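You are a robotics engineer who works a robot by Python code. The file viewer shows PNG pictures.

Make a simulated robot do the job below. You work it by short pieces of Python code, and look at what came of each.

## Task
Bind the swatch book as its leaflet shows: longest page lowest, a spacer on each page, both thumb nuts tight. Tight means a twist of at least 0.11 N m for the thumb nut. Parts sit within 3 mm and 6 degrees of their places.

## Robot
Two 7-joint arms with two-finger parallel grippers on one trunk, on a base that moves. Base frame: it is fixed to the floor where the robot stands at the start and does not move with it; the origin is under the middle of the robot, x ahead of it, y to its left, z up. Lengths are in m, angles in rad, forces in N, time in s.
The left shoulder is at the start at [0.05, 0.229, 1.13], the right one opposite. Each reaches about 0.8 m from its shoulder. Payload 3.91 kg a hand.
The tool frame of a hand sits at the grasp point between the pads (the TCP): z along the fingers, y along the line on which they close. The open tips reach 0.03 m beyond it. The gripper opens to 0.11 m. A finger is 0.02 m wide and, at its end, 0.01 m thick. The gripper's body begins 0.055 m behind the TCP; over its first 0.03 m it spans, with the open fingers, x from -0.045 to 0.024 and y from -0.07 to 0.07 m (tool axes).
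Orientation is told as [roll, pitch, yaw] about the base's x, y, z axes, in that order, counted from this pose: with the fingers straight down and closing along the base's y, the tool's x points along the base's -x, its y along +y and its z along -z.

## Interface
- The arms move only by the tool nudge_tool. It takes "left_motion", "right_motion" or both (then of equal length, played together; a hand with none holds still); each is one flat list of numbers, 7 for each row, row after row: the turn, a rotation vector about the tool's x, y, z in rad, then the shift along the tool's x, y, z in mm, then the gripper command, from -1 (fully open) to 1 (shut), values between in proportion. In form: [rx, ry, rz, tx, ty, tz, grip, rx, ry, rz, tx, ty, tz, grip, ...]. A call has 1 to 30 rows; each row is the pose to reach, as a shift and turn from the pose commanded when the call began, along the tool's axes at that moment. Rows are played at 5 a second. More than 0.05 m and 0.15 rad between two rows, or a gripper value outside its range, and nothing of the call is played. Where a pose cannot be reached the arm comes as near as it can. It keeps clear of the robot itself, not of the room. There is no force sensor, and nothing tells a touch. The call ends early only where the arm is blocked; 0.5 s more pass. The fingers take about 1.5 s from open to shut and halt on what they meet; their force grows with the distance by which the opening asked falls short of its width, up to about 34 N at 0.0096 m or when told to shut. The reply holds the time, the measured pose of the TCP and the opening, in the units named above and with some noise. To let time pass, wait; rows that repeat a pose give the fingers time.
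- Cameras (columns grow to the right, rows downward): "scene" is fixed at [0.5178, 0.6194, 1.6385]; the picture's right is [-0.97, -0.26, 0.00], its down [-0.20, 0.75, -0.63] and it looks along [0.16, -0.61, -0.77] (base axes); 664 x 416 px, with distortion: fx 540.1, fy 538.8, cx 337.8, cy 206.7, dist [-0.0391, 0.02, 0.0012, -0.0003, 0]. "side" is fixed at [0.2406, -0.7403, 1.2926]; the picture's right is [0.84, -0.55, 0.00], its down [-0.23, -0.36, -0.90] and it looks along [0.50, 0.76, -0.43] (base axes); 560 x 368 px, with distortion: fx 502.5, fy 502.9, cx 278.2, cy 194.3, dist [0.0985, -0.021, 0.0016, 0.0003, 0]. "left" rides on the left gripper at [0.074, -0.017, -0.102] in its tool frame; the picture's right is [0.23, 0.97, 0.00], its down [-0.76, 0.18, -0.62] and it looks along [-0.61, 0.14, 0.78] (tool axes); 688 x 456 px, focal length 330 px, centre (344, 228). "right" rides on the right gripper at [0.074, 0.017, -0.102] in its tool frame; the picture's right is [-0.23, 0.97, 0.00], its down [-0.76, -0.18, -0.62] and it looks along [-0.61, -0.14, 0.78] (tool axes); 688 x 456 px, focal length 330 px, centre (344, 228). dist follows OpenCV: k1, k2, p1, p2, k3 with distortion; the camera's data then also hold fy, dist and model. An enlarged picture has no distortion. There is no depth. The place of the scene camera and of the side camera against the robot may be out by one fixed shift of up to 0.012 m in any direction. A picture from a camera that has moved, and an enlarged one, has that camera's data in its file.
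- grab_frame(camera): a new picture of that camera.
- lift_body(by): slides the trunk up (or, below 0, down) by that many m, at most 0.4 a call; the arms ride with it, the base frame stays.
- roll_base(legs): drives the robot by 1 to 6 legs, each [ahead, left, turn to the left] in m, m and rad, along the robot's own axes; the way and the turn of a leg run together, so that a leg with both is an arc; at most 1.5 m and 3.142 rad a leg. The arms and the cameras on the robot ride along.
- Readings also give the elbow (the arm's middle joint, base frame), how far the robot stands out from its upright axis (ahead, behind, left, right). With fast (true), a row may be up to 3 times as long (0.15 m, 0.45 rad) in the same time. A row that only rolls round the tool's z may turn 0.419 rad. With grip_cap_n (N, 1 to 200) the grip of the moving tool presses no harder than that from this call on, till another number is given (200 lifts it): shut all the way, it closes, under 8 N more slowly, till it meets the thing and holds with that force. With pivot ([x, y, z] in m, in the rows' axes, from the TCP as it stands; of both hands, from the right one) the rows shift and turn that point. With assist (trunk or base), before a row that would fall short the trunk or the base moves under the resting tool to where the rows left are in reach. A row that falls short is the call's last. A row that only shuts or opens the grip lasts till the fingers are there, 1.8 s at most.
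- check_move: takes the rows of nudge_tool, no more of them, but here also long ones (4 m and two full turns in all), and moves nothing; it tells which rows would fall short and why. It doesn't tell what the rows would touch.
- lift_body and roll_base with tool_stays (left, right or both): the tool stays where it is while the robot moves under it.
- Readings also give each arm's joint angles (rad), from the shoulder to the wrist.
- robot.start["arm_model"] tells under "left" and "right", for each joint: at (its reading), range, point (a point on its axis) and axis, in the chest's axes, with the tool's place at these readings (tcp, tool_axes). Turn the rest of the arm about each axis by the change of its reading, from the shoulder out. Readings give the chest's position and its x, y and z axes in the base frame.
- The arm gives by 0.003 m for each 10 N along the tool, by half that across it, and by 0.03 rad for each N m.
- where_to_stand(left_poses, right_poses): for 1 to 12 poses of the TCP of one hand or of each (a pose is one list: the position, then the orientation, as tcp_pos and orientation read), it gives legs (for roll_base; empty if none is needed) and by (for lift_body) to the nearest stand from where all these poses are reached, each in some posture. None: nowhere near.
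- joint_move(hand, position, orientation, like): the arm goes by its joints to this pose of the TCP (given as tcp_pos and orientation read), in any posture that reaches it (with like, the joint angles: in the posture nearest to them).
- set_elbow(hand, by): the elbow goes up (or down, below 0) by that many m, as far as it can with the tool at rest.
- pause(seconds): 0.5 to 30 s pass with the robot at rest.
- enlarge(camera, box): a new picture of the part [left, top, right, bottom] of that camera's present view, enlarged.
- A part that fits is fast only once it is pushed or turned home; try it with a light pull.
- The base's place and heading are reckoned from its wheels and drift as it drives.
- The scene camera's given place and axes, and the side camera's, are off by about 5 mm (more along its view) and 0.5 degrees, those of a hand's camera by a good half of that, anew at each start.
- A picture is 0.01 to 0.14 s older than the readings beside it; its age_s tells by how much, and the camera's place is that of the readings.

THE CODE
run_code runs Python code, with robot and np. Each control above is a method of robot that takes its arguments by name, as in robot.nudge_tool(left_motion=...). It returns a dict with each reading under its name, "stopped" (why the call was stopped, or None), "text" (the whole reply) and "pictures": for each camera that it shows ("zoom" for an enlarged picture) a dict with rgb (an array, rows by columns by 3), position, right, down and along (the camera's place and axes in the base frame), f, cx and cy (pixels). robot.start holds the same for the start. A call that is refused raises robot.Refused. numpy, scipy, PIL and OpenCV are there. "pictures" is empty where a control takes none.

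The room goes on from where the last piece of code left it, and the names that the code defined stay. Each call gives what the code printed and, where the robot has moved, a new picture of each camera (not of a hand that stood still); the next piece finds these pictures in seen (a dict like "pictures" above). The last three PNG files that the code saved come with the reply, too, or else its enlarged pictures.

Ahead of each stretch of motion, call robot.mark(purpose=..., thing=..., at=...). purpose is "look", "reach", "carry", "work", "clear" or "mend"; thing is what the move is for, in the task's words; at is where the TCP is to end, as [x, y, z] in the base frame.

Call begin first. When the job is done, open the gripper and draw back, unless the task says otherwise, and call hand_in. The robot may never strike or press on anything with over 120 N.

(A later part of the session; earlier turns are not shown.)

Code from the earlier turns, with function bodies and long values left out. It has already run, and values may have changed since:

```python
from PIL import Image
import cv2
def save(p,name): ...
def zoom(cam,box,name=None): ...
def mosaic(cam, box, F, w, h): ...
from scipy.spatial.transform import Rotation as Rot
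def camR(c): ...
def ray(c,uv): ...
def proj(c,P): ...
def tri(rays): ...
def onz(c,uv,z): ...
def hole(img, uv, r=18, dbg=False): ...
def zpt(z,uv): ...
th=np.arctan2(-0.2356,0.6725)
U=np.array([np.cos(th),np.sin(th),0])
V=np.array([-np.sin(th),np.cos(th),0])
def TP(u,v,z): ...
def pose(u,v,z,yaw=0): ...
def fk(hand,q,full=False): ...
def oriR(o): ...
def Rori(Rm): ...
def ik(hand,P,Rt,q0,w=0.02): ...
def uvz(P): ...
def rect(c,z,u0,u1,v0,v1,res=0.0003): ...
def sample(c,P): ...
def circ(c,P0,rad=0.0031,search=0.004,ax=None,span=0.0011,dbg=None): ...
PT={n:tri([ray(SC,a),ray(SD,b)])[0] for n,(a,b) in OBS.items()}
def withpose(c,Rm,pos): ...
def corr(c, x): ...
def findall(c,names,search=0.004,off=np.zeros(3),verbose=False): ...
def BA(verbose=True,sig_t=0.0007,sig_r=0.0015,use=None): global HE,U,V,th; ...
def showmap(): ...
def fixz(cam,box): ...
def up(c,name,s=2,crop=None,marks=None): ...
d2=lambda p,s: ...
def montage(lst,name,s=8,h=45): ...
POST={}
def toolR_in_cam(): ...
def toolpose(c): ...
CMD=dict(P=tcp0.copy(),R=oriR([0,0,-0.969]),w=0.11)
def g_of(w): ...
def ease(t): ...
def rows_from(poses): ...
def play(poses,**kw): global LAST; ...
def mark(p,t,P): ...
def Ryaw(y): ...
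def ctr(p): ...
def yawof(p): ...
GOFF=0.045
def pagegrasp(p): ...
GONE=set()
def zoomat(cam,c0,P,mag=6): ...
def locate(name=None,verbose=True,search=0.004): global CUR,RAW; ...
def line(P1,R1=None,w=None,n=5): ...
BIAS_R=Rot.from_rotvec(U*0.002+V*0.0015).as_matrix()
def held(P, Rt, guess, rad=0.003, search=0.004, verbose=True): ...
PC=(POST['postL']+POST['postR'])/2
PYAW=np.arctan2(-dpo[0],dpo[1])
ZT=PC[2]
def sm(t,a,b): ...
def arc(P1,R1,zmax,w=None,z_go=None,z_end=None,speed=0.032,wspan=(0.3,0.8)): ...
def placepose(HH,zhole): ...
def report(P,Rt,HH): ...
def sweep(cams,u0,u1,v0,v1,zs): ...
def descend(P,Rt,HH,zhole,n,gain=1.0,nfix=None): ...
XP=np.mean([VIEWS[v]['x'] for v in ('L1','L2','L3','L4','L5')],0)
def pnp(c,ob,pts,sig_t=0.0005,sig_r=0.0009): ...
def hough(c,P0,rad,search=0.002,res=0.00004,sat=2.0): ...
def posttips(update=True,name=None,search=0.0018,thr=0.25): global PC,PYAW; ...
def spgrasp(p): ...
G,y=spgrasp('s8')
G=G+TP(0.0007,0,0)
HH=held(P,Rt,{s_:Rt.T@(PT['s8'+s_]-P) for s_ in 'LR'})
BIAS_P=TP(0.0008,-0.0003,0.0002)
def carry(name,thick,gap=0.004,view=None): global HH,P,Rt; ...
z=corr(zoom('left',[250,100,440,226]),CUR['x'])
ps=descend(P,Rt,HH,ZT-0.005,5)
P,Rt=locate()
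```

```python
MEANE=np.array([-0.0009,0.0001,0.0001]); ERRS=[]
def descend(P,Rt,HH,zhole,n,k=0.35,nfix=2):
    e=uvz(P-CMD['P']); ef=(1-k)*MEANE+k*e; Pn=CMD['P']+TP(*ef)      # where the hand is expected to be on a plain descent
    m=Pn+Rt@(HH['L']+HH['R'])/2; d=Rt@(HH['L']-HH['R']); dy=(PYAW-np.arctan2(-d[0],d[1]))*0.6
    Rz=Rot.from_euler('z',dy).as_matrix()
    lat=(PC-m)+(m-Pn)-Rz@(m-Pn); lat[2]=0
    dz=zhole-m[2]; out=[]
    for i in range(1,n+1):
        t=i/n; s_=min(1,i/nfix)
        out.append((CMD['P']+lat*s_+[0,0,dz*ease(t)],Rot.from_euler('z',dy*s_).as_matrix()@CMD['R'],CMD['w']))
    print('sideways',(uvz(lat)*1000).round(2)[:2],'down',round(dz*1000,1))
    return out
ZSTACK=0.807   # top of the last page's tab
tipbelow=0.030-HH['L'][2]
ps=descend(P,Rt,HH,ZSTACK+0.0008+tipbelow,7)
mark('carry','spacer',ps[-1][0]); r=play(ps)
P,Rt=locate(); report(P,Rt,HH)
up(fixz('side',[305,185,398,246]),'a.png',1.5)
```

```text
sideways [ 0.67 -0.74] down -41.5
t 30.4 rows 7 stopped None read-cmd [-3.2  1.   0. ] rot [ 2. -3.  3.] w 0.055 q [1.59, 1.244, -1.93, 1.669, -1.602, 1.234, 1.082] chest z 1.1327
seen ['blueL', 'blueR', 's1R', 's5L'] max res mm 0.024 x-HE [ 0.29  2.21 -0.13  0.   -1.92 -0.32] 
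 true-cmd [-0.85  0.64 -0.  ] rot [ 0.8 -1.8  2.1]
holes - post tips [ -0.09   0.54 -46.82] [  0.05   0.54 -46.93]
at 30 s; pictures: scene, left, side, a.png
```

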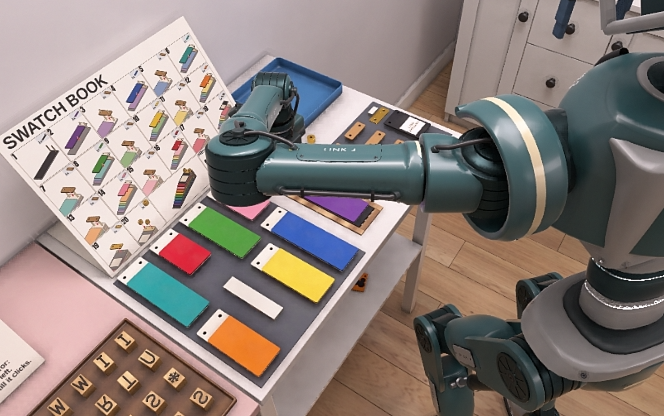

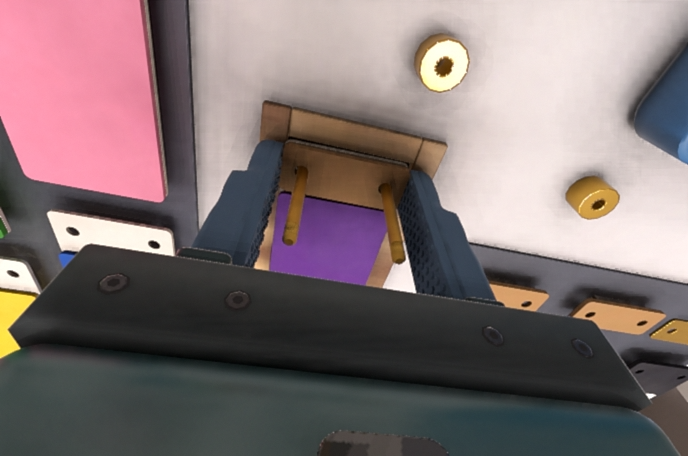

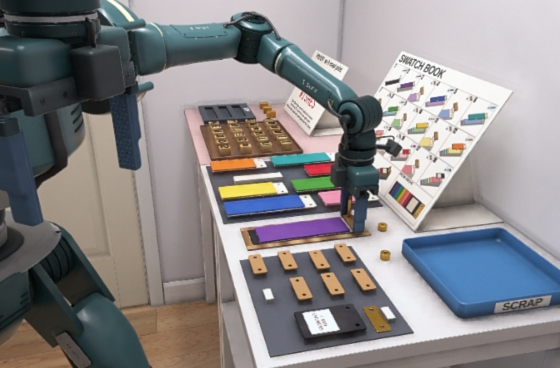

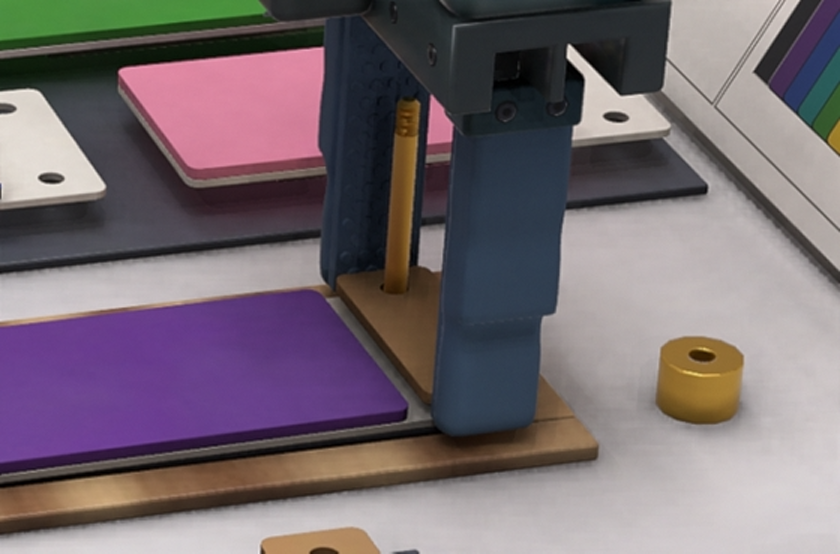

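```python
LM={'crL':TP(0.8375,0.2195,0.8045),'crR':TP(0.8375,0.139,0.8045),'matBL':TP(0.7765,0.1125,0.804),'n1':PT['nut1'].copy(),'n2':PT['nut2'].copy(),'blk':TP(0.7655,-0.090,0.812)}
LMH={'crL':0.006,'crR':0.006,'matBL':0.006,'n1':0.011,'n2':0.011,'blk':0.009}
TPL=[]
def patch(z,X,h,res=0.0001):
    n=int(round(h/res)); g=-np.arange(-n,n+1)*res
    im,ok=sample(z,X+g[:,None,None]*U+g[None,:,None]*V); return im,ok
def gradim(im):
    g=cv2.GaussianBlur(im,(0,0),2.0); gu,gv=np.gradient(g,axis=(0,1)); G_=np.dstack([gu.mean(2),gv.mean(2),(gu[...,0]-gu[...,2])*0.7,(gv[...,0]-gv[...,2])*0.7]).astype(np.float32)
    m=np.linalg.norm(G_,axis=2,keepdims=True); return G_/(m+3)
def addtpl(names,show='c.png'):
    ims=[]
    for n in names:
        z=corr(zoomat('left',CUR,LM[n]),CUR['x']); im,ok=patch(z,LM[n],LMH[n])
        if ok.all(): TPL.append((n,CUR['position'].copy(),gradim(im))); ims.append(cv2.resize(im,(300,300)))
    Image.fromarray(np.hstack(ims).astype(np.uint8)).save(show)
def matchlm(c0,n,search=0.0025):
    cand=[t for t in TPL if t[0]==n]
    if not cand: return None
    t=min(cand,key=lambda t:np.linalg.norm(t[1]-c0['position']))
    if np.linalg.norm(t[1]-c0['position'])>0.045: return None
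    uv=proj(c0,LM[n])
    if not(8<uv[0]<680 and 8<uv[1]<235+uv[0]*0.13): return None
    z=corr(zoomat('left',c0,LM[n]),XP); im,ok=patch(z,LM[n],LMH[n]+search)
    m=cv2.matchTemplate(gradim(im),t[2][5:-5,5:-5].copy(),cv2.TM_CCORR_NORMED); i,j=np.unravel_index(m.argmax(),m.shape)
    if m.max()<0.7 or min(i,j)==0 or max(i,j)==m.shape[0]-1: return None
    di=0.5*(m[i-1,j]-m[i+1,j])/(m[i-1,j]-2*m[i,j]+m[i+1,j]); dj=0.5*(m[i,j-1]-m[i,j+1])/(m[i,j-1]-2*m[i,j]+m[i,j+1])
    c_=(m.shape[0]-1)/2; X=LM[n]-(i+di-c_)*0.0001*U-(j+dj-c_)*0.0001*V
    return (proj(z,X)-[z['cx'],z['cy']])/z['f']*1900
def locate(name=None,verbose=True,search=0.003):
    global CUR,RAW,NOB
    RAW=robot.grab_frame(camera='left')['pictures']['left']; c0=corr(RAW,XP)
    cv=dict(RAW); cv['f']=1900.; cv['cx']=0.; cv['cy']=0.; cv.pop('rgb')
    ob={}; pts={}
    for n in PT:
        if n[:-1] in GONE or n in GONE or 'nut' in n: continue
        if camR(c0)[2]@(PT[n]-c0['position'])<0.03: continue
        uv=proj(c0,PT[n])
        if not(8<uv[0]<680 and 8<uv[1]<235+uv[0]*0.13): continue
        z=corr(zoomat('left',c0,PT[n]),XP)
        h=circ(z,PT[n],rad=0.003,search=search)
        if h is not None and h['inl']>0.65 and abs(h['r']-3)<0.2: ob[n]=(h['uv']-[z['cx'],z['cy']])/z['f']*1900; pts[n]=PT[n]
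    for n in LM:
        if n in GONE: continue
        o=matchlm(c0,n)
        if o is not None: ob['nut_'+n]=o; pts['nut_'+n]=LM[n]     # the prefix gives them a lower weight
    x,res,cov=pnp(cv,ob,pts); CUR=corr(RAW,x); CUR['x']=x; NOB=len(ob)
    P,Rt=toolpose(CUR); e=uvz(P-CMD['P'])*1000; ERRS.append((name,e))
    if verbose: print('seen',[n.replace('nut_','') for n in ob],'max res',np.abs(res).max().round(2) if len(ob) else None,'x-XP',((x-XP)*1000).round(1),'\n true-cmd',e.round(2),'rot',(uvz(Rot.from_matrix(Rt@CMD['R'].T).as_rotvec())*1000).round(1))
    return P,Rt
def release(name,w=0.066):
    global P,Rt
    mark('clear',name,CMD['P']); play([(CMD['P'],CMD['R'],w)])
    P,Rt=locate('release'); posttips(name='b.png')
release('spacer')
addtpl(['crL','crR','n1','n2'])
up(fixz('side',[305,185,398,246]),'a.png',1.5)
```

```text
t 30.9 rows 1 stopped None read-cmd [-3.1  1.  -0.1] rot [ 2. -3.  3.] w 0.0665 q [1.59, 1.244, -1.93, 1.667, -1.602, 1.234, 1.082] chest z 1.1327
seen ['blueL', 's1R'] max res 0.0 x-XP [ 0.4  0.2  0.2  0.2 -1.  -0. ] 
 true-cmd [-0.89  0.64 -0.12] rot [ 0.8 -1.8  1.8]
tips ['L [815.49 198.93] 0.78', 'R [815.61 161.01] 0.78'] PC [815.55 179.97 859.21] yaw mrad 2.0
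at 31 s; pictures: scene, left, side, b.png, c.png, a.png
```

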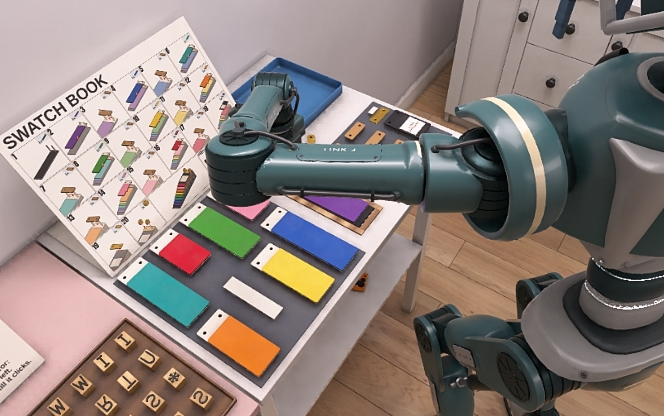

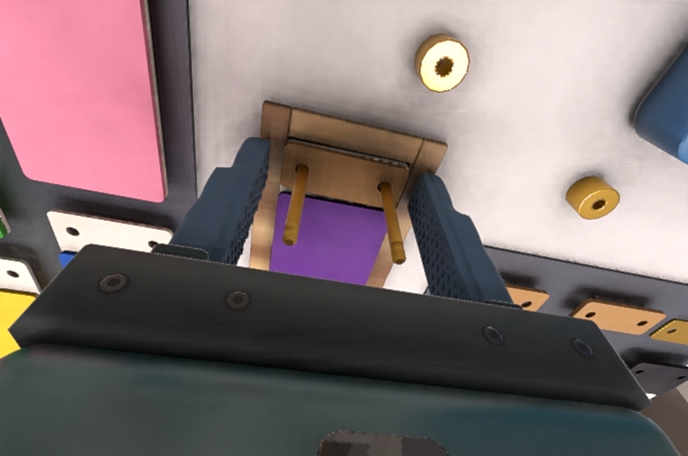

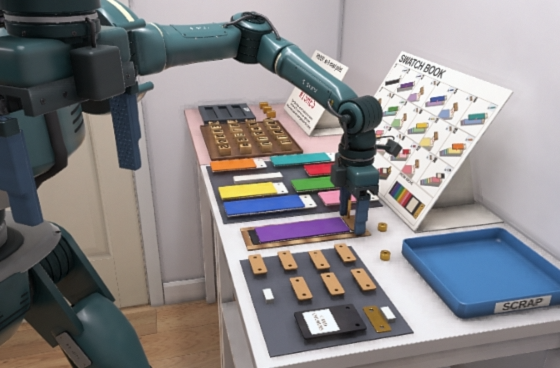

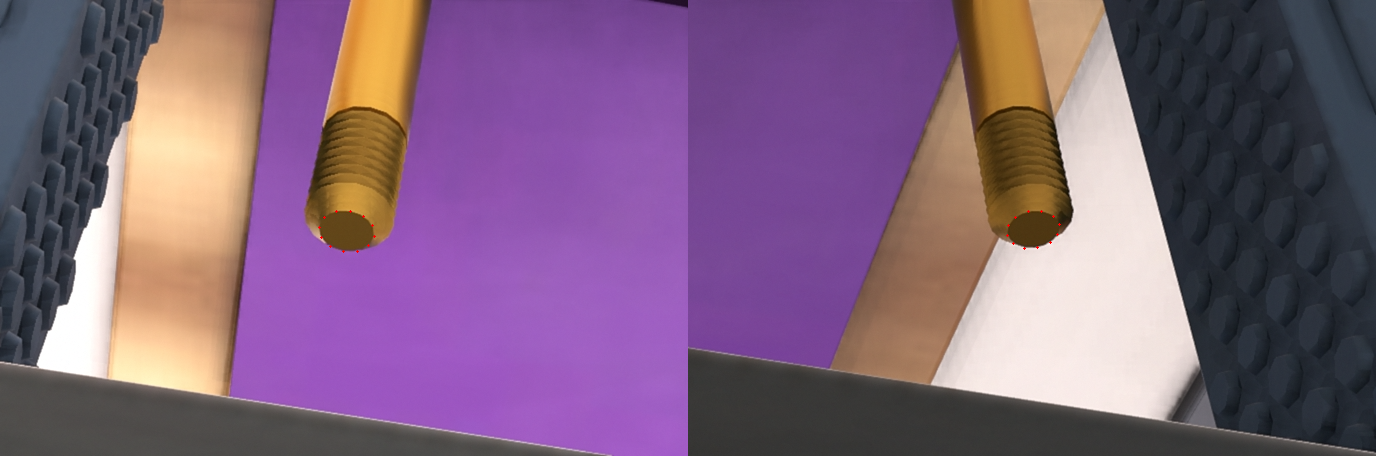

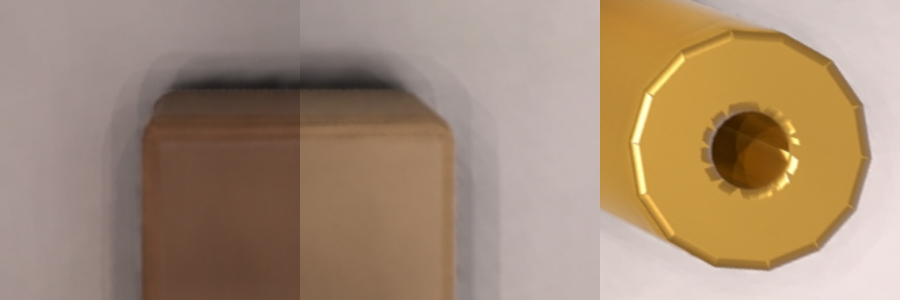

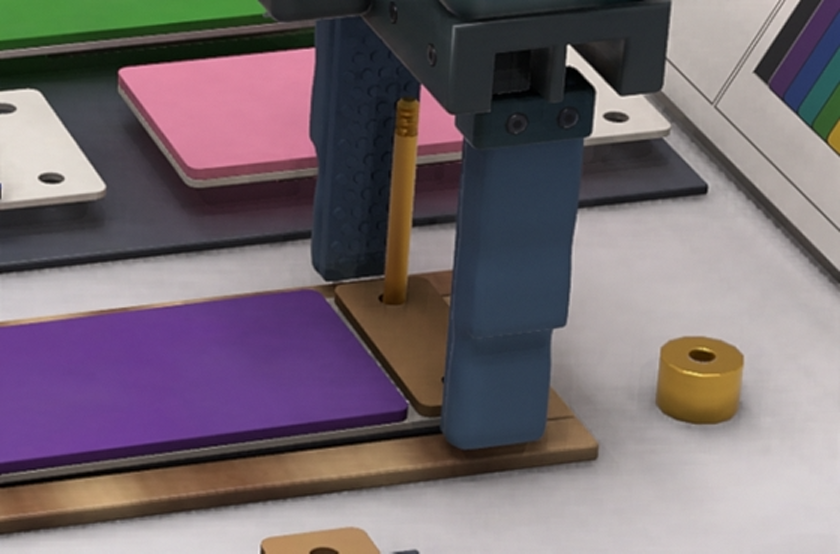

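```python
def pagegrasp(p):
    y=yawof(p); c_=ctr(p); return c_-GOFF*np.array([np.cos(y),np.sin(y),0])+[0,0,0.030-0.0033],y+np.pi
def pick(p,name,G,y,z_go,zmax,w=0.066,grip=0.047):
    global P,Rt,HH
    G=G-TP(*MEANE)
    ps=arc(G,BIAS_R@Ryaw(y),zmax,w=w,z_go=z_go,z_end=G[2]+0.018)
    ps.append((ps[-1][0],ps[-1][1],grip))
    t=robot.check_move(left_motion=rows_from(ps))['text']
    if t!='every row is in reach': raise RuntimeError(t)
    mark('reach',name,G); r=play(ps); GONE.add(p)
    P,Rt=locate('pick '+p)
    HH=held(P,Rt,{s_:Rt.T@(PT[p+s_]-P) for s_ in 'LR'})
    mv=[(uvz(P+Rt@HH[s_]-PT[p+s_])*1000).round(1) for s_ in 'LR']; print('moved',*mv)
    assert 0.053<r['left_width']<0.057 and np.abs(mv).max()<2.5
def pickpage(p,name=None):
    G,y=pagegrasp(p); pick(p,name or p+' page',G,y,0.893,0.905)
pickpage('blue')
BIAS_P=TP(0.0006,-0.0001,0.0001)
carry('blue page',0.002,view='page hover')
posttips(name='b.png',update=False)
addtpl(['matBL','n2','crR'])
```

```text
t 34.2 rows 12 stopped None read-cmd [-1.3  0.8 -0.4] rot [-0. -4. -3.] w 0.0555 q [1.646, 1.735, -1.99, 2.121, -1.77, 1.288, 1.061] chest z 1.1287
seen ['yellowL', 'yellowR'] max res 0.01 x-XP [-0.4  0.2 -0.2  0.   1.1  0.5] 
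 true-cmd [-0.19 -0.13 -0.82] rot [-0.4 -3.1 -3.6]
held holes (tool mm) [ 44.31 -19.1   25.53] [44.32 18.9  25.53] r 3.03 3.06 yaw mrad -0.2
moved [ 0.1 -0.3  0.3] [-0.  -0.3  0.3]
t 36.1 rows 8 stopped None read-cmd [-1.1 -0.1 -0.2] rot [-0. -4. -5.] w 0.0555 q [1.738, 1.349, -1.922, 1.902, -1.6, 1.384, 1.194] chest z 1.1298
seen ['yellowR', 's1L', 's1R', 's2R', 's5L', 's5R', 's6L', 's6R', 'coverL', 'coverR', 'brassL'] max res 0.09 x-XP [-0.1  1.  -0.8 -0.4  1.  -1. ] 
 true-cmd [-0.16  0.08  1.78] rot [-0.2 -2.3 -4.5]
held holes (tool mm) [ 44.31 -19.11  25.57] [44.32 18.89 25.57] r 3.03 3.08 yaw mrad -0.0
holes - post tips [ 0.55 -0.17  7.95] [ 0.38 -0.17  7.88]
tips ['L [815.47 199.09] 0.93', 'R [815.59 161.09] 0.47'] PC [815.55 179.97 859.21] yaw mrad 2.0
at 36 s; pictures: scene, left, side, b.png, c.png
```

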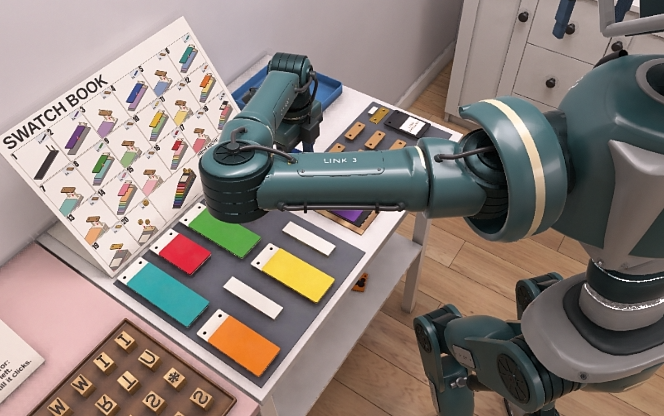

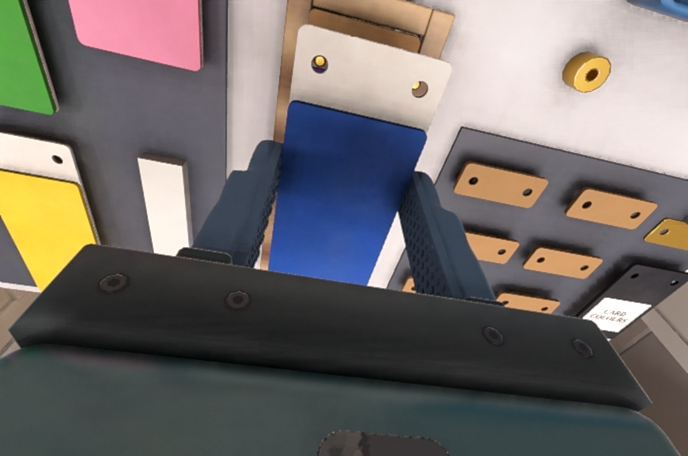

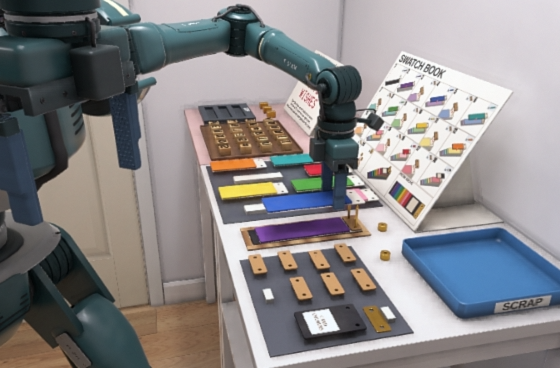

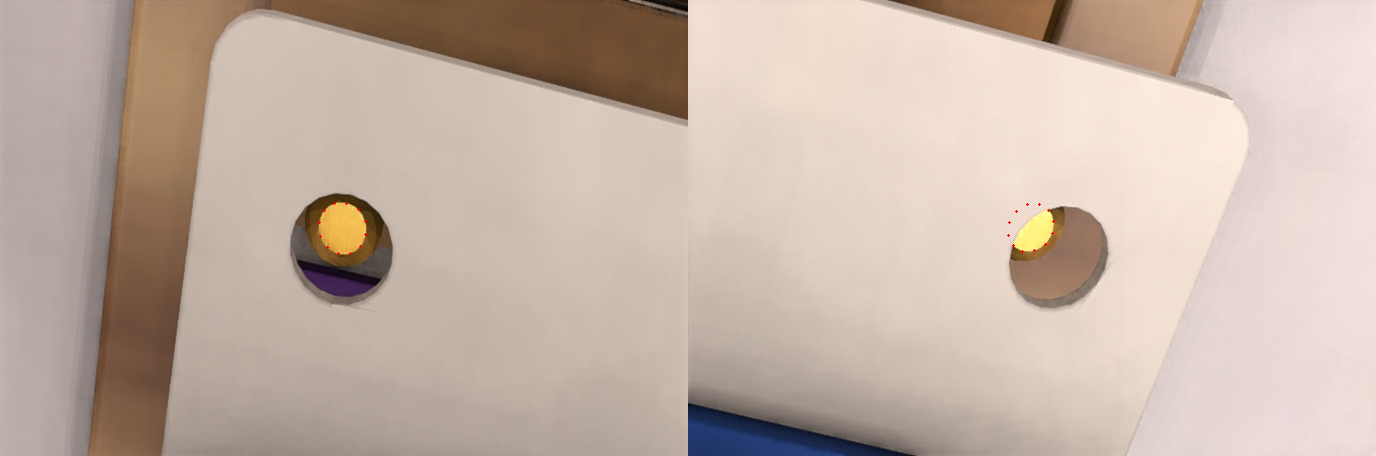

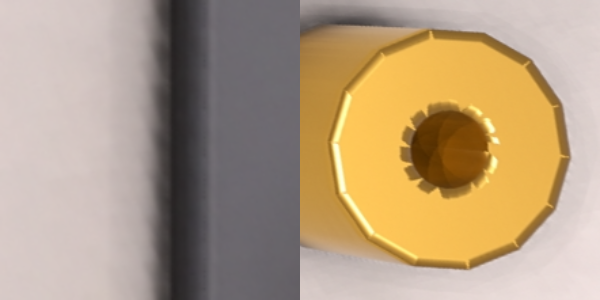

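```python
TPL[:]=[t for t in TPL if t[0]!='matBL']
LM['matBL']=onz(CUR,(463.5,127.5),0.804); print(uvz(LM['matBL'])*1000); addtpl(['matBL'])
ZTOP=0.810   # top of what lies on the posts
def setdown(name,thick,n=None):
    global P,Rt
    tipbelow=0.030-(HH['L'][2]+HH['R'][2])/2
    zh=ZTOP+0.0008+max(tipbelow,thick)
    dz=(P+Rt@HH['L'])[2]-zh
    ps=descend(P,Rt,HH,zh,n or int(np.clip(round(dz/0.009)+3,4,9)),k=0.5)
    mark('carry',name,ps[-1][0]); play(ps)
    P,Rt=locate('down'); e=report(P,Rt,HH)
    # both post tips must show above the part before letting go
    new=posttips(update=False,name='b.png')
    return len(new)==2
ok=setdown('blue page',0.002); print(ok)
if ok:
    release('blue page'); ZTOP+=0.002
up(fixz('side',[305,185,398,246]),'a.png',1.5)
```

```text
[787.0988 109.7571 804.    ]
sideways [-0.09  0.04] down -51.0
t 38.1 rows 9 stopped None read-cmd [-1.4  0.9  1. ] rot [-3. -6. -2.] w 0.0555 q [1.628, 1.319, -1.958, 1.864, -1.66, 1.248, 1.208] chest z 1.1298
seen ['s1L', 's1R', 's5L', 'crR'] max res 0.73 x-XP [ 0.5 -2.9  0.3  0.7  0.6 -1.7] 
 true-cmd [0.47 1.21 2.85] rot [-1.  -3.4 -5.4]
holes - post tips [  1.07   1.06 -41.96] [  0.97   1.06 -42.  ]
tips ['L [816.19 199.37] 0.47', 'R [816.19 161.17] 0.94'] PC [815.55 179.97 859.21] yaw mrad 2.0
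True
t 38.7 rows 1 stopped None read-cmd [-1.3  1.3  0.7] rot [-2.  0. -1.] w 0.0661 q [1.627, 1.319, -1.957, 1.859, -1.655, 1.248, 1.203] chest z 1.1298
seen ['s1L', 's1R', 's5L', 'crR'] max res 0.42 x-XP [ 0.1 -2.2  1.6  0.   1.  -2.2] 
 true-cmd [1.19 1.95 2.41] rot [-1.3 -0.1 -3.8]
tips disagree
tips ['L [815.95 199.49] 0.50', 'R [815.95 160.93] 0.92'] PC [815.55 179.97 859.21] yaw mrad 2.0
at 39 s; pictures: scene, left, side, c.png, b.png, a.png
```

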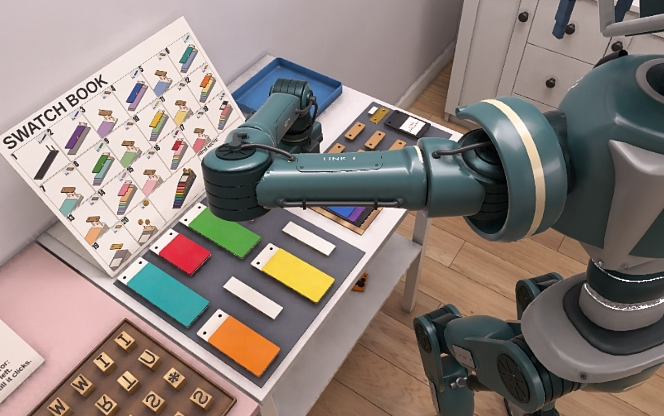

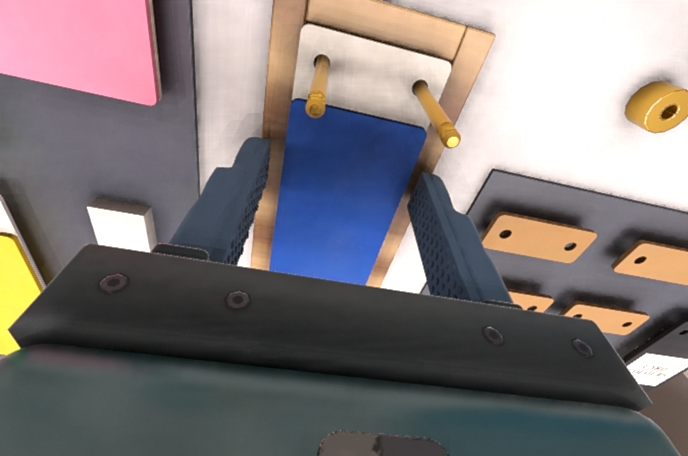

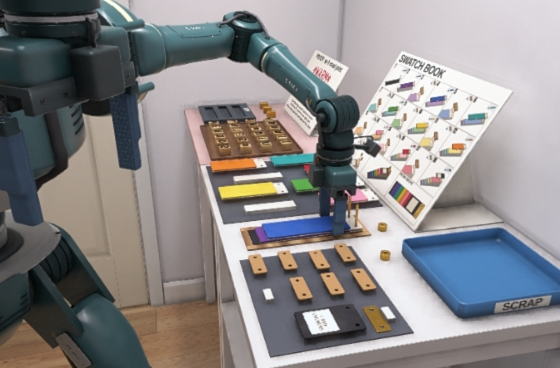

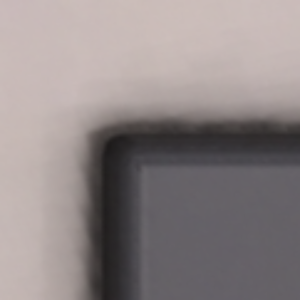

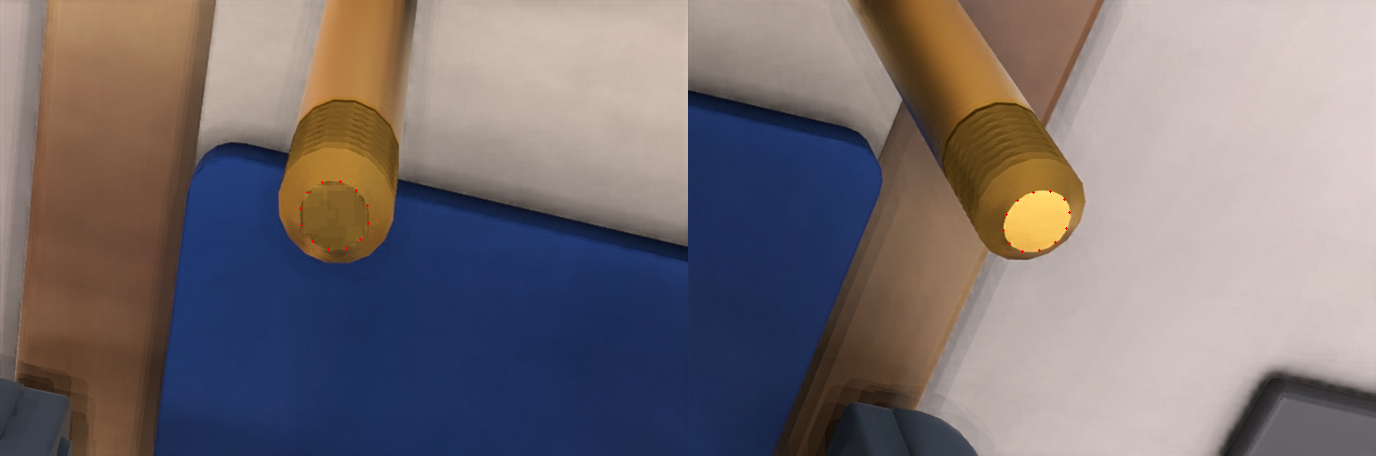

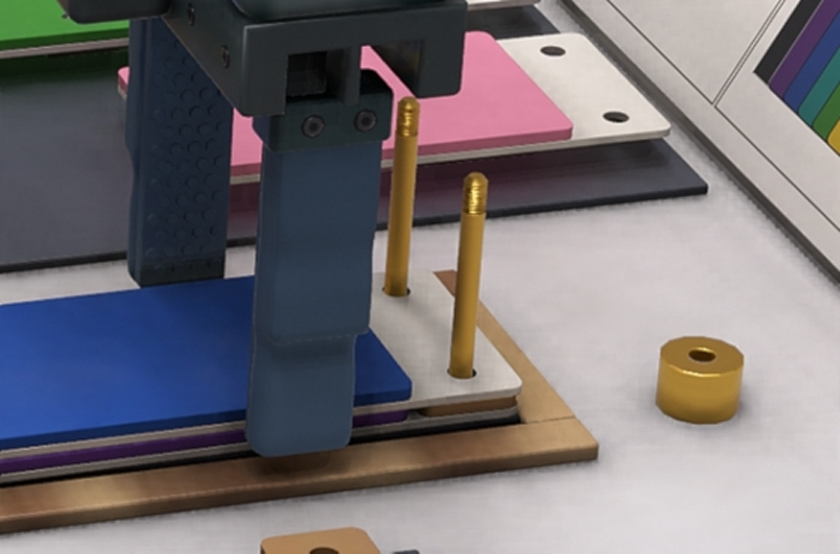

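```python
_m=matchlm
def matchlm(c0,n,search=0.0025):
    cand=[t for t in TPL if t[0]==n]
    if n.startswith('cr') or n in('blk','matBL'):
        if not cand: return None
        t=min(cand,key=lambda t:np.linalg.norm(t[1]-c0['position']))
        if np.linalg.norm((t[1]-c0['position'])[:2])>0.012: return None
    return _m(c0,n,search)
P,Rt=locate('release'); posttips(name='b.png')
print('tips z',(P+Rt[:,2]*0.03)[2])
addtpl(['matBL','n2'])
```

```text
seen ['s1L', 's1R', 's5L'] max res 0.04 x-XP [-0.6  0.8  0.8 -0.1  1.  -1.2] 
 true-cmd [0.55 1.52 1.69] rot [-3.3  0.2 -1.3]
tips ['L [815.51 199.21] 0.41', 'R [815.63 160.93] 0.93'] PC [815.57 180.07 859.21] yaw mrad 2.5
tips z 0.8115152911987089
at 39 s; pictures: b.png, c.png
```

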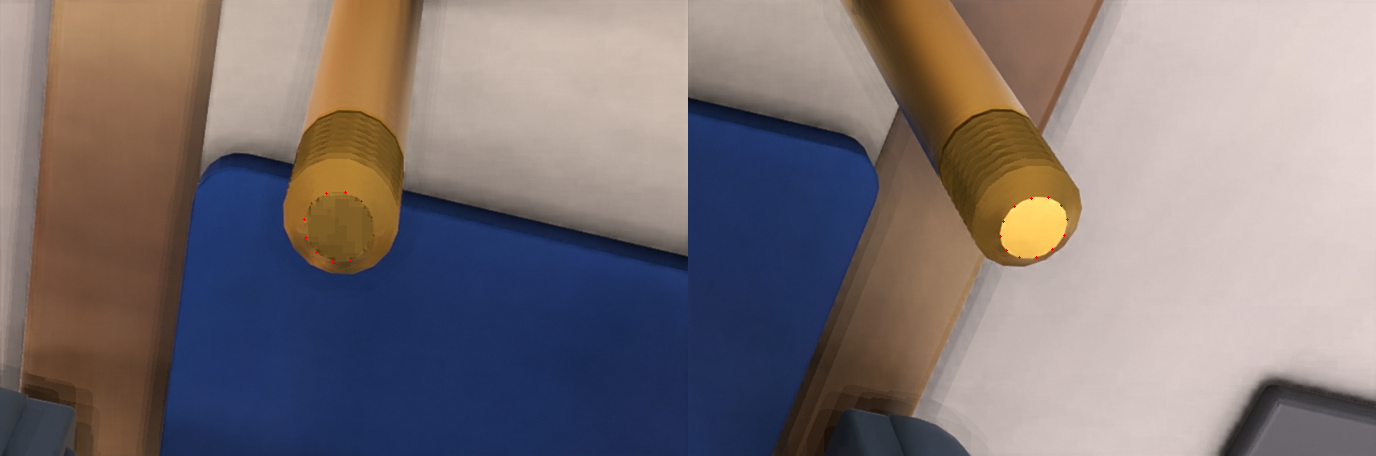

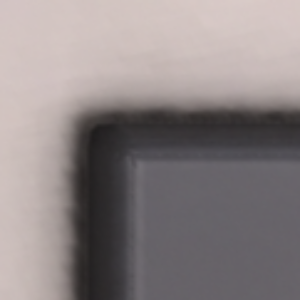

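```python
MEANE=np.array([-0.0005,0.0003,0.0003]); BIAS_P=TP(0.0003,0,-0.0002)
def spgrasp(p): return ctr(p)+[0,0,0.030-0.0046],yawof(p)+np.pi
def pickspacer(p,w=0.066):
    G,y=spgrasp(p); pick(p,'spacer',G,y,ZTOP+0.003+0.030+0.008,max(0.885,ZTOP+0.06),w=w)
pickspacer('s4')
carry('spacer',0.003,gap=0.0022,view='spacer hover')
addtpl(['n1','n2','crL','crR'])
z=corr(zoom('left',[250,100,440,226]),CUR['x'])
up(z,'b.png',1.5,marks=[proj(z,POST['post'+s_]-[0,0,dz]) for s_ in 'LR' for dz in (0,ZT-ZTOP)])
```

```text
t 41.6 rows 11 stopped None read-cmd [-1.5 -0.  -1.8] rot [-2.  0.  3.] w 0.0555 q [1.58, 0.979, -1.974, 2.257, -1.826, 1.265, 1.967] chest z 1.1311
seen ['s3L', 's3R', 's7L', 's7R'] max res 0.01 x-XP [-0.2  0.  -0.1  0.2  0.2  0.8] 
 true-cmd [-0.44 -0.71 -0.75] rot [-4.4 -0.8  1.9]
held holes (tool mm) [  0.1  -19.    24.24] [ 0.27 19.   24.24] r 3.06 3.07 yaw mrad -4.3
moved [ 0.1 -1.1  0.1] [ 0.3 -1.1  0.1]
t 44.4 rows 12 stopped None read-cmd [-1.3  1.2 -1.3] rot [-2.  0.  6.] w 0.0551 q [1.672, 1.285, -1.868, 1.709, -1.571, 1.368, 1.072] chest z 1.1327
seen ['yellowL', 'yellowR', 's1R', 's5L', 's5R', 'brassL', 'brassR', 'n2'] max res 0.09 x-XP [-0.6 -0.6  0.7  0.1  1.4 -0. ] 
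 true-cmd [-0.73  0.96 -1.01] rot [-2.5  0.7  4.7]
held holes (tool mm) [  0.12 -19.    24.3 ] [ 0.29 18.99 24.3 ] r 3.07 3.08 yaw mrad -4.3
holes - post tips [-0.57  0.94  3.98] [-0.39  0.95  4.  ]
at 44 s; pictures: scene, left, side, c.png, b.png
```

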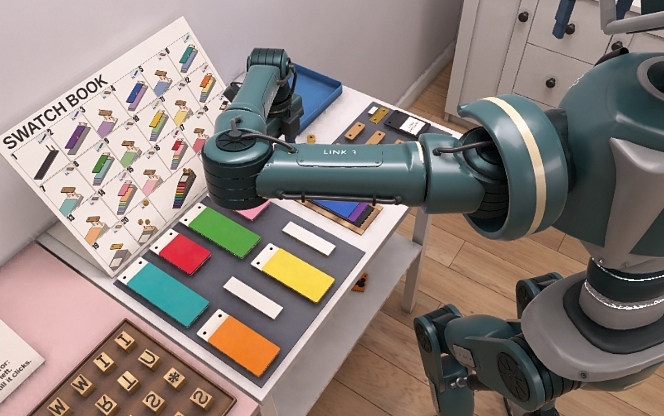

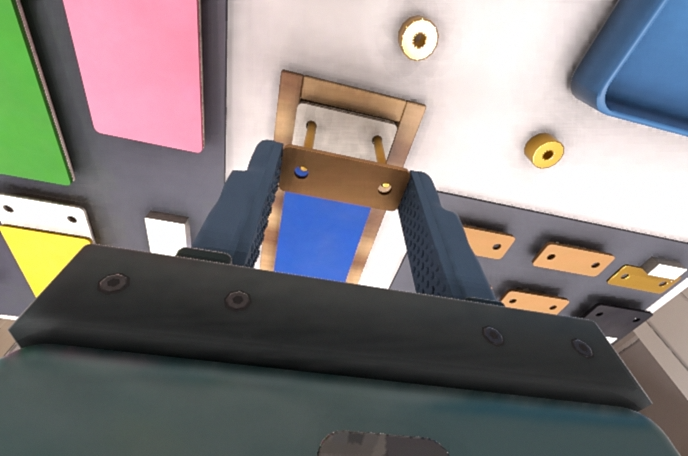

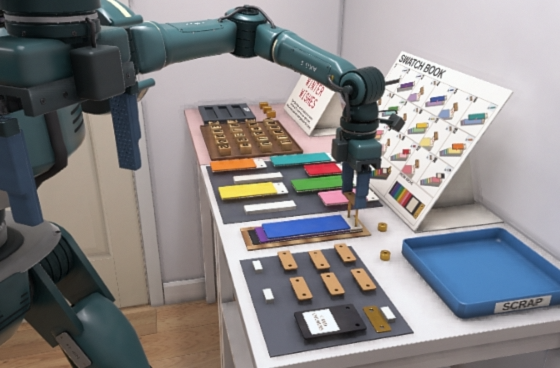

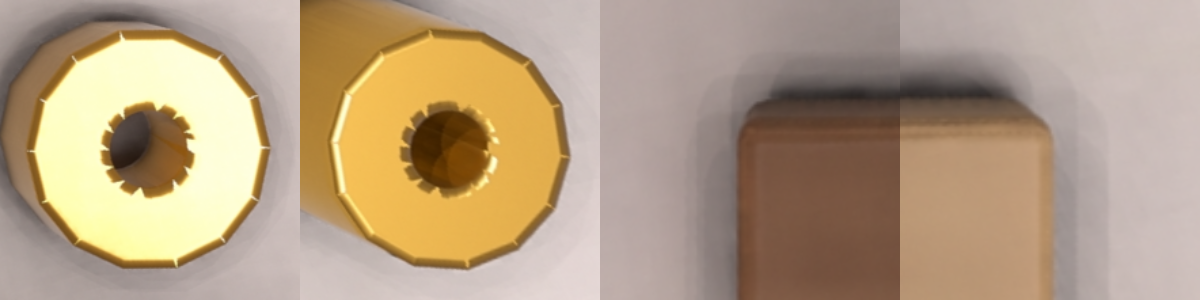

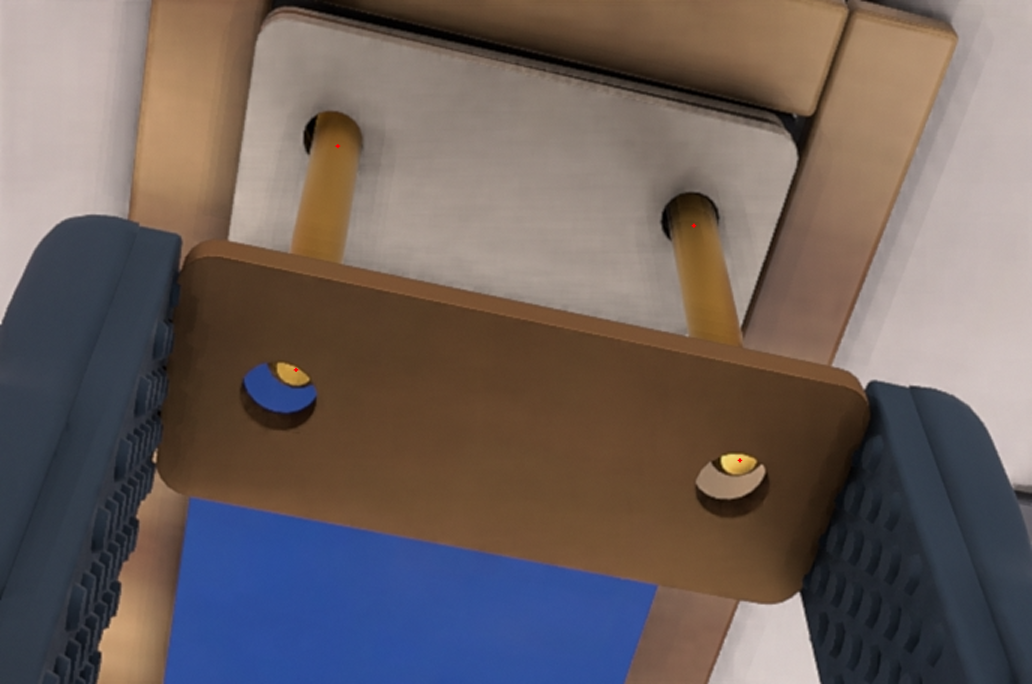

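```python
def setdown(name,thick,n=None):
    global P,Rt
    tipbelow=0.030-(HH['L'][2]+HH['R'][2])/2
    zh=ZTOP+0.0008+max(tipbelow,thick)
    dz=(P+Rt@HH['L'])[2]-zh
    ps=descend(P,Rt,HH,zh,n or int(np.clip(round(dz/0.009)+4,4,10)),k=0.7,nfix=1)
    mark('carry',name,ps[-1][0]); play(ps)
    P,Rt=locate('down'); e=report(P,Rt,HH)
    new=posttips(update=False,name='b.png',thr=0.35)
    return len(new)==2
ok=setdown('spacer',0.003); print(ok)
if ok:
    release('spacer'); ZTOP+=0.003
up(fixz('side',[305,185,398,246]),'a.png',1.5)
```

```text
sideways [ 0.41 -0.75] down -45.0
t 46.5 rows 9 stopped None read-cmd [-1.1  2.2 -1.3] rot [-1. -0. -3.] w 0.0551 q [1.574, 1.253, -1.894, 1.67, -1.602, 1.253, 1.065] chest z 1.1327
seen ['s1R', 's5L', 's5R', 'brassL', 'crL', 'crR', 'n1', 'n2'] max res 0.07 x-XP [-0.1 -1.3  0.5 -0.   0.6  0.3] 
 true-cmd [-0.44  1.22  0.12] rot [-3.7 -0.6 -1.2]
holes - post tips [  0.33   0.43 -39.95] [  0.17   0.43 -39.88]
tips ['L [815.36 199.03] 0.77', 'R [815.46 161.11] 0.70'] PC [815.57 180.07 859.21] yaw mrad 2.5
True
t 47.1 rows 1 stopped None read-cmd [-1.1  2.2 -1.3] rot [-1. -0. -3.] w 0.0662 q [1.574, 1.253, -1.894, 1.67, -1.602, 1.253, 1.065] chest z 1.1327
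seen ['s1R', 's5L', 's5R', 'brassL', 'crL', 'crR', 'n1', 'n2'] max res 0.07 x-XP [ 0.1 -1.6  0.4 -0.   0.2  0.8] 
 true-cmd [-0.48  1.24 -0.64] rot [-3.3 -0.9 -1.2]
tips ['L [815.36 199.07] 0.77', 'R [815.42 161.11] 0.66'] PC [815.39 180.09 859.21] yaw mrad 2.0
at 47 s; pictures: scene, left, side, b.png, a.png
```

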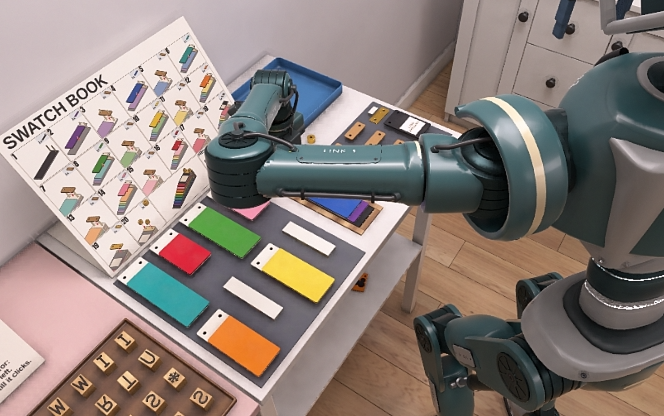

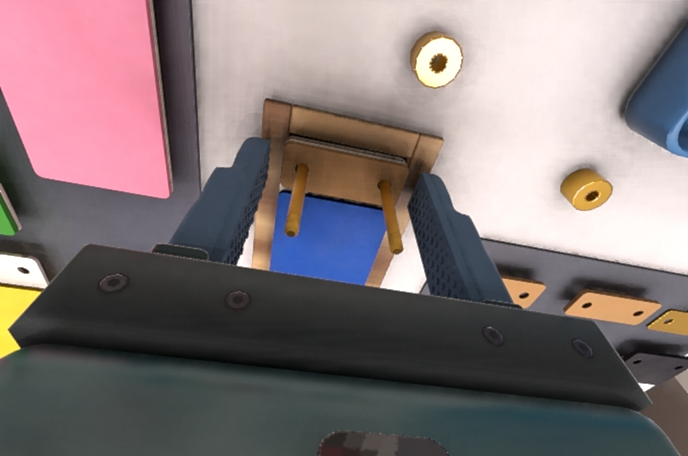

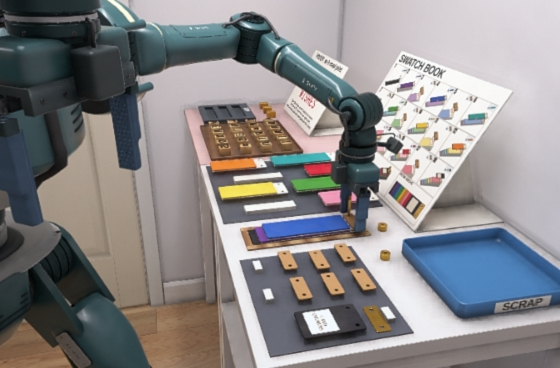

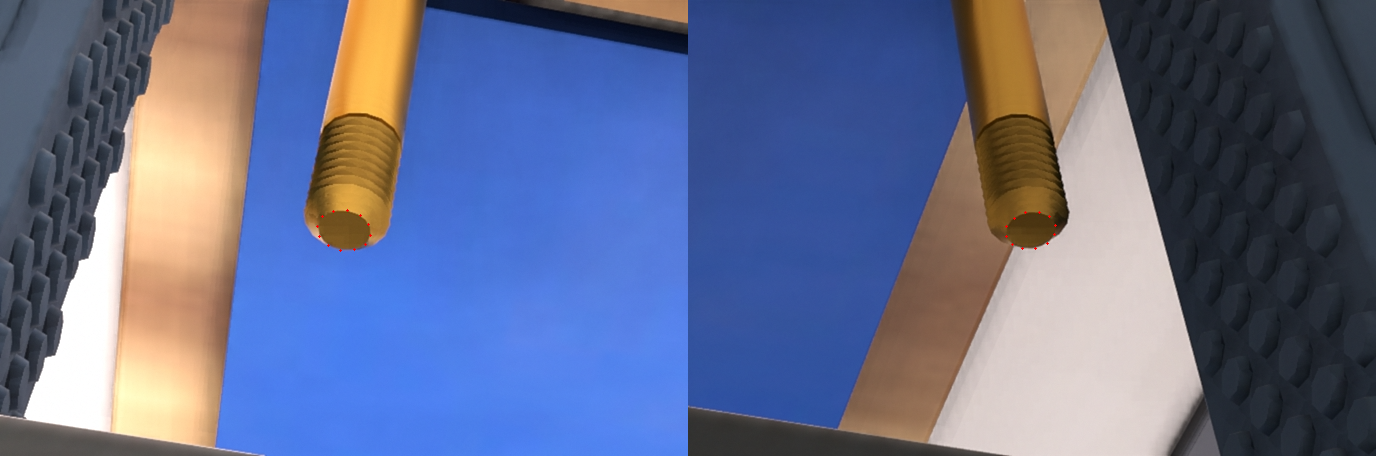

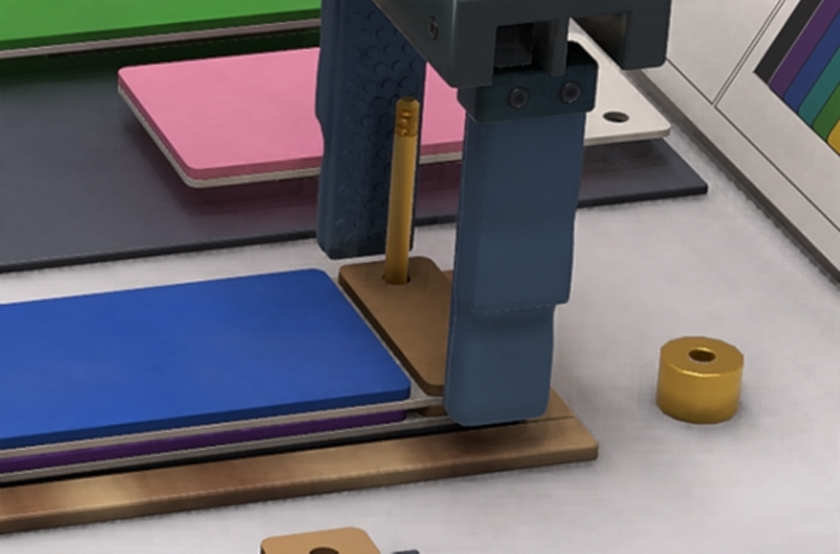

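```python
MEANE=np.array([-0.0005,0.0004,0.0001]); BIAS_P=TP(0.0004,-0.0003,0)
pickpage('teal')
up(fixz('side',[290,110,420,195]),'a.png',1.5)
carry('teal page',0.002,gap=0.0022,view='page hover')
posttips(name='b.png',update=False)
```

```text
t 51.6 rows 18 stopped None read-cmd [-1.8  0.6  0.2] rot [ 4. -2. -1.] w 0.0555 q [1.63, 1.703, -1.963, 1.154, -1.445, 1.265, 0.084] chest z 1.1265
seen ['redL', 'redR'] max res 0.02 x-XP [-0.4 -0.  -0.  -0.8  1.4  0.1] 
 true-cmd [-1.04  0.16 -0.34] rot [ 2.4  1.  -0.2]
held holes (tool mm) [ 46.02 -18.8   25.86] [45.6  19.2  25.86] r 2.9 3.06 yaw mrad 11.2
moved [ 0.4 -0.3  0.4] [-0.  -0.3  0.2]
t 55.2 rows 16 stopped None read-cmd [-3.3  2.2 -0.4] rot [-2.  1. -1.] w 0.0554 q [1.613, 1.365, -1.775, 1.913, -1.618, 1.414, 1.211] chest z 1.1271
seen ['yellowR', 's1L', 's1R', 's2R', 's5L', 's5R', 's6L', 's6R', 'coverL', 'coverR', 'brassL', 'matBL', 'n2'] max res 0.09 x-XP [-0.9  0.7  0.  -0.5  0.2 -0.9] 
 true-cmd [-1.4   1.02  1.06] rot [-2.7  0.7 -0.7]
held holes (tool mm) [ 45.87 -18.82  25.92] [45.62 19.18 25.92] r 3.04 3.08 yaw mrad 6.5
holes - post tips [-1.04  0.67  5.15] [-1.07  0.67  5.17]
tips ['L [815.27 199.13] 0.56', 'R [815.31 161.13] 0.62'] PC [815.39 180.09 859.21] yaw mrad 2.0
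at 55 s; pictures: scene, left, side, a.png, b.png
```

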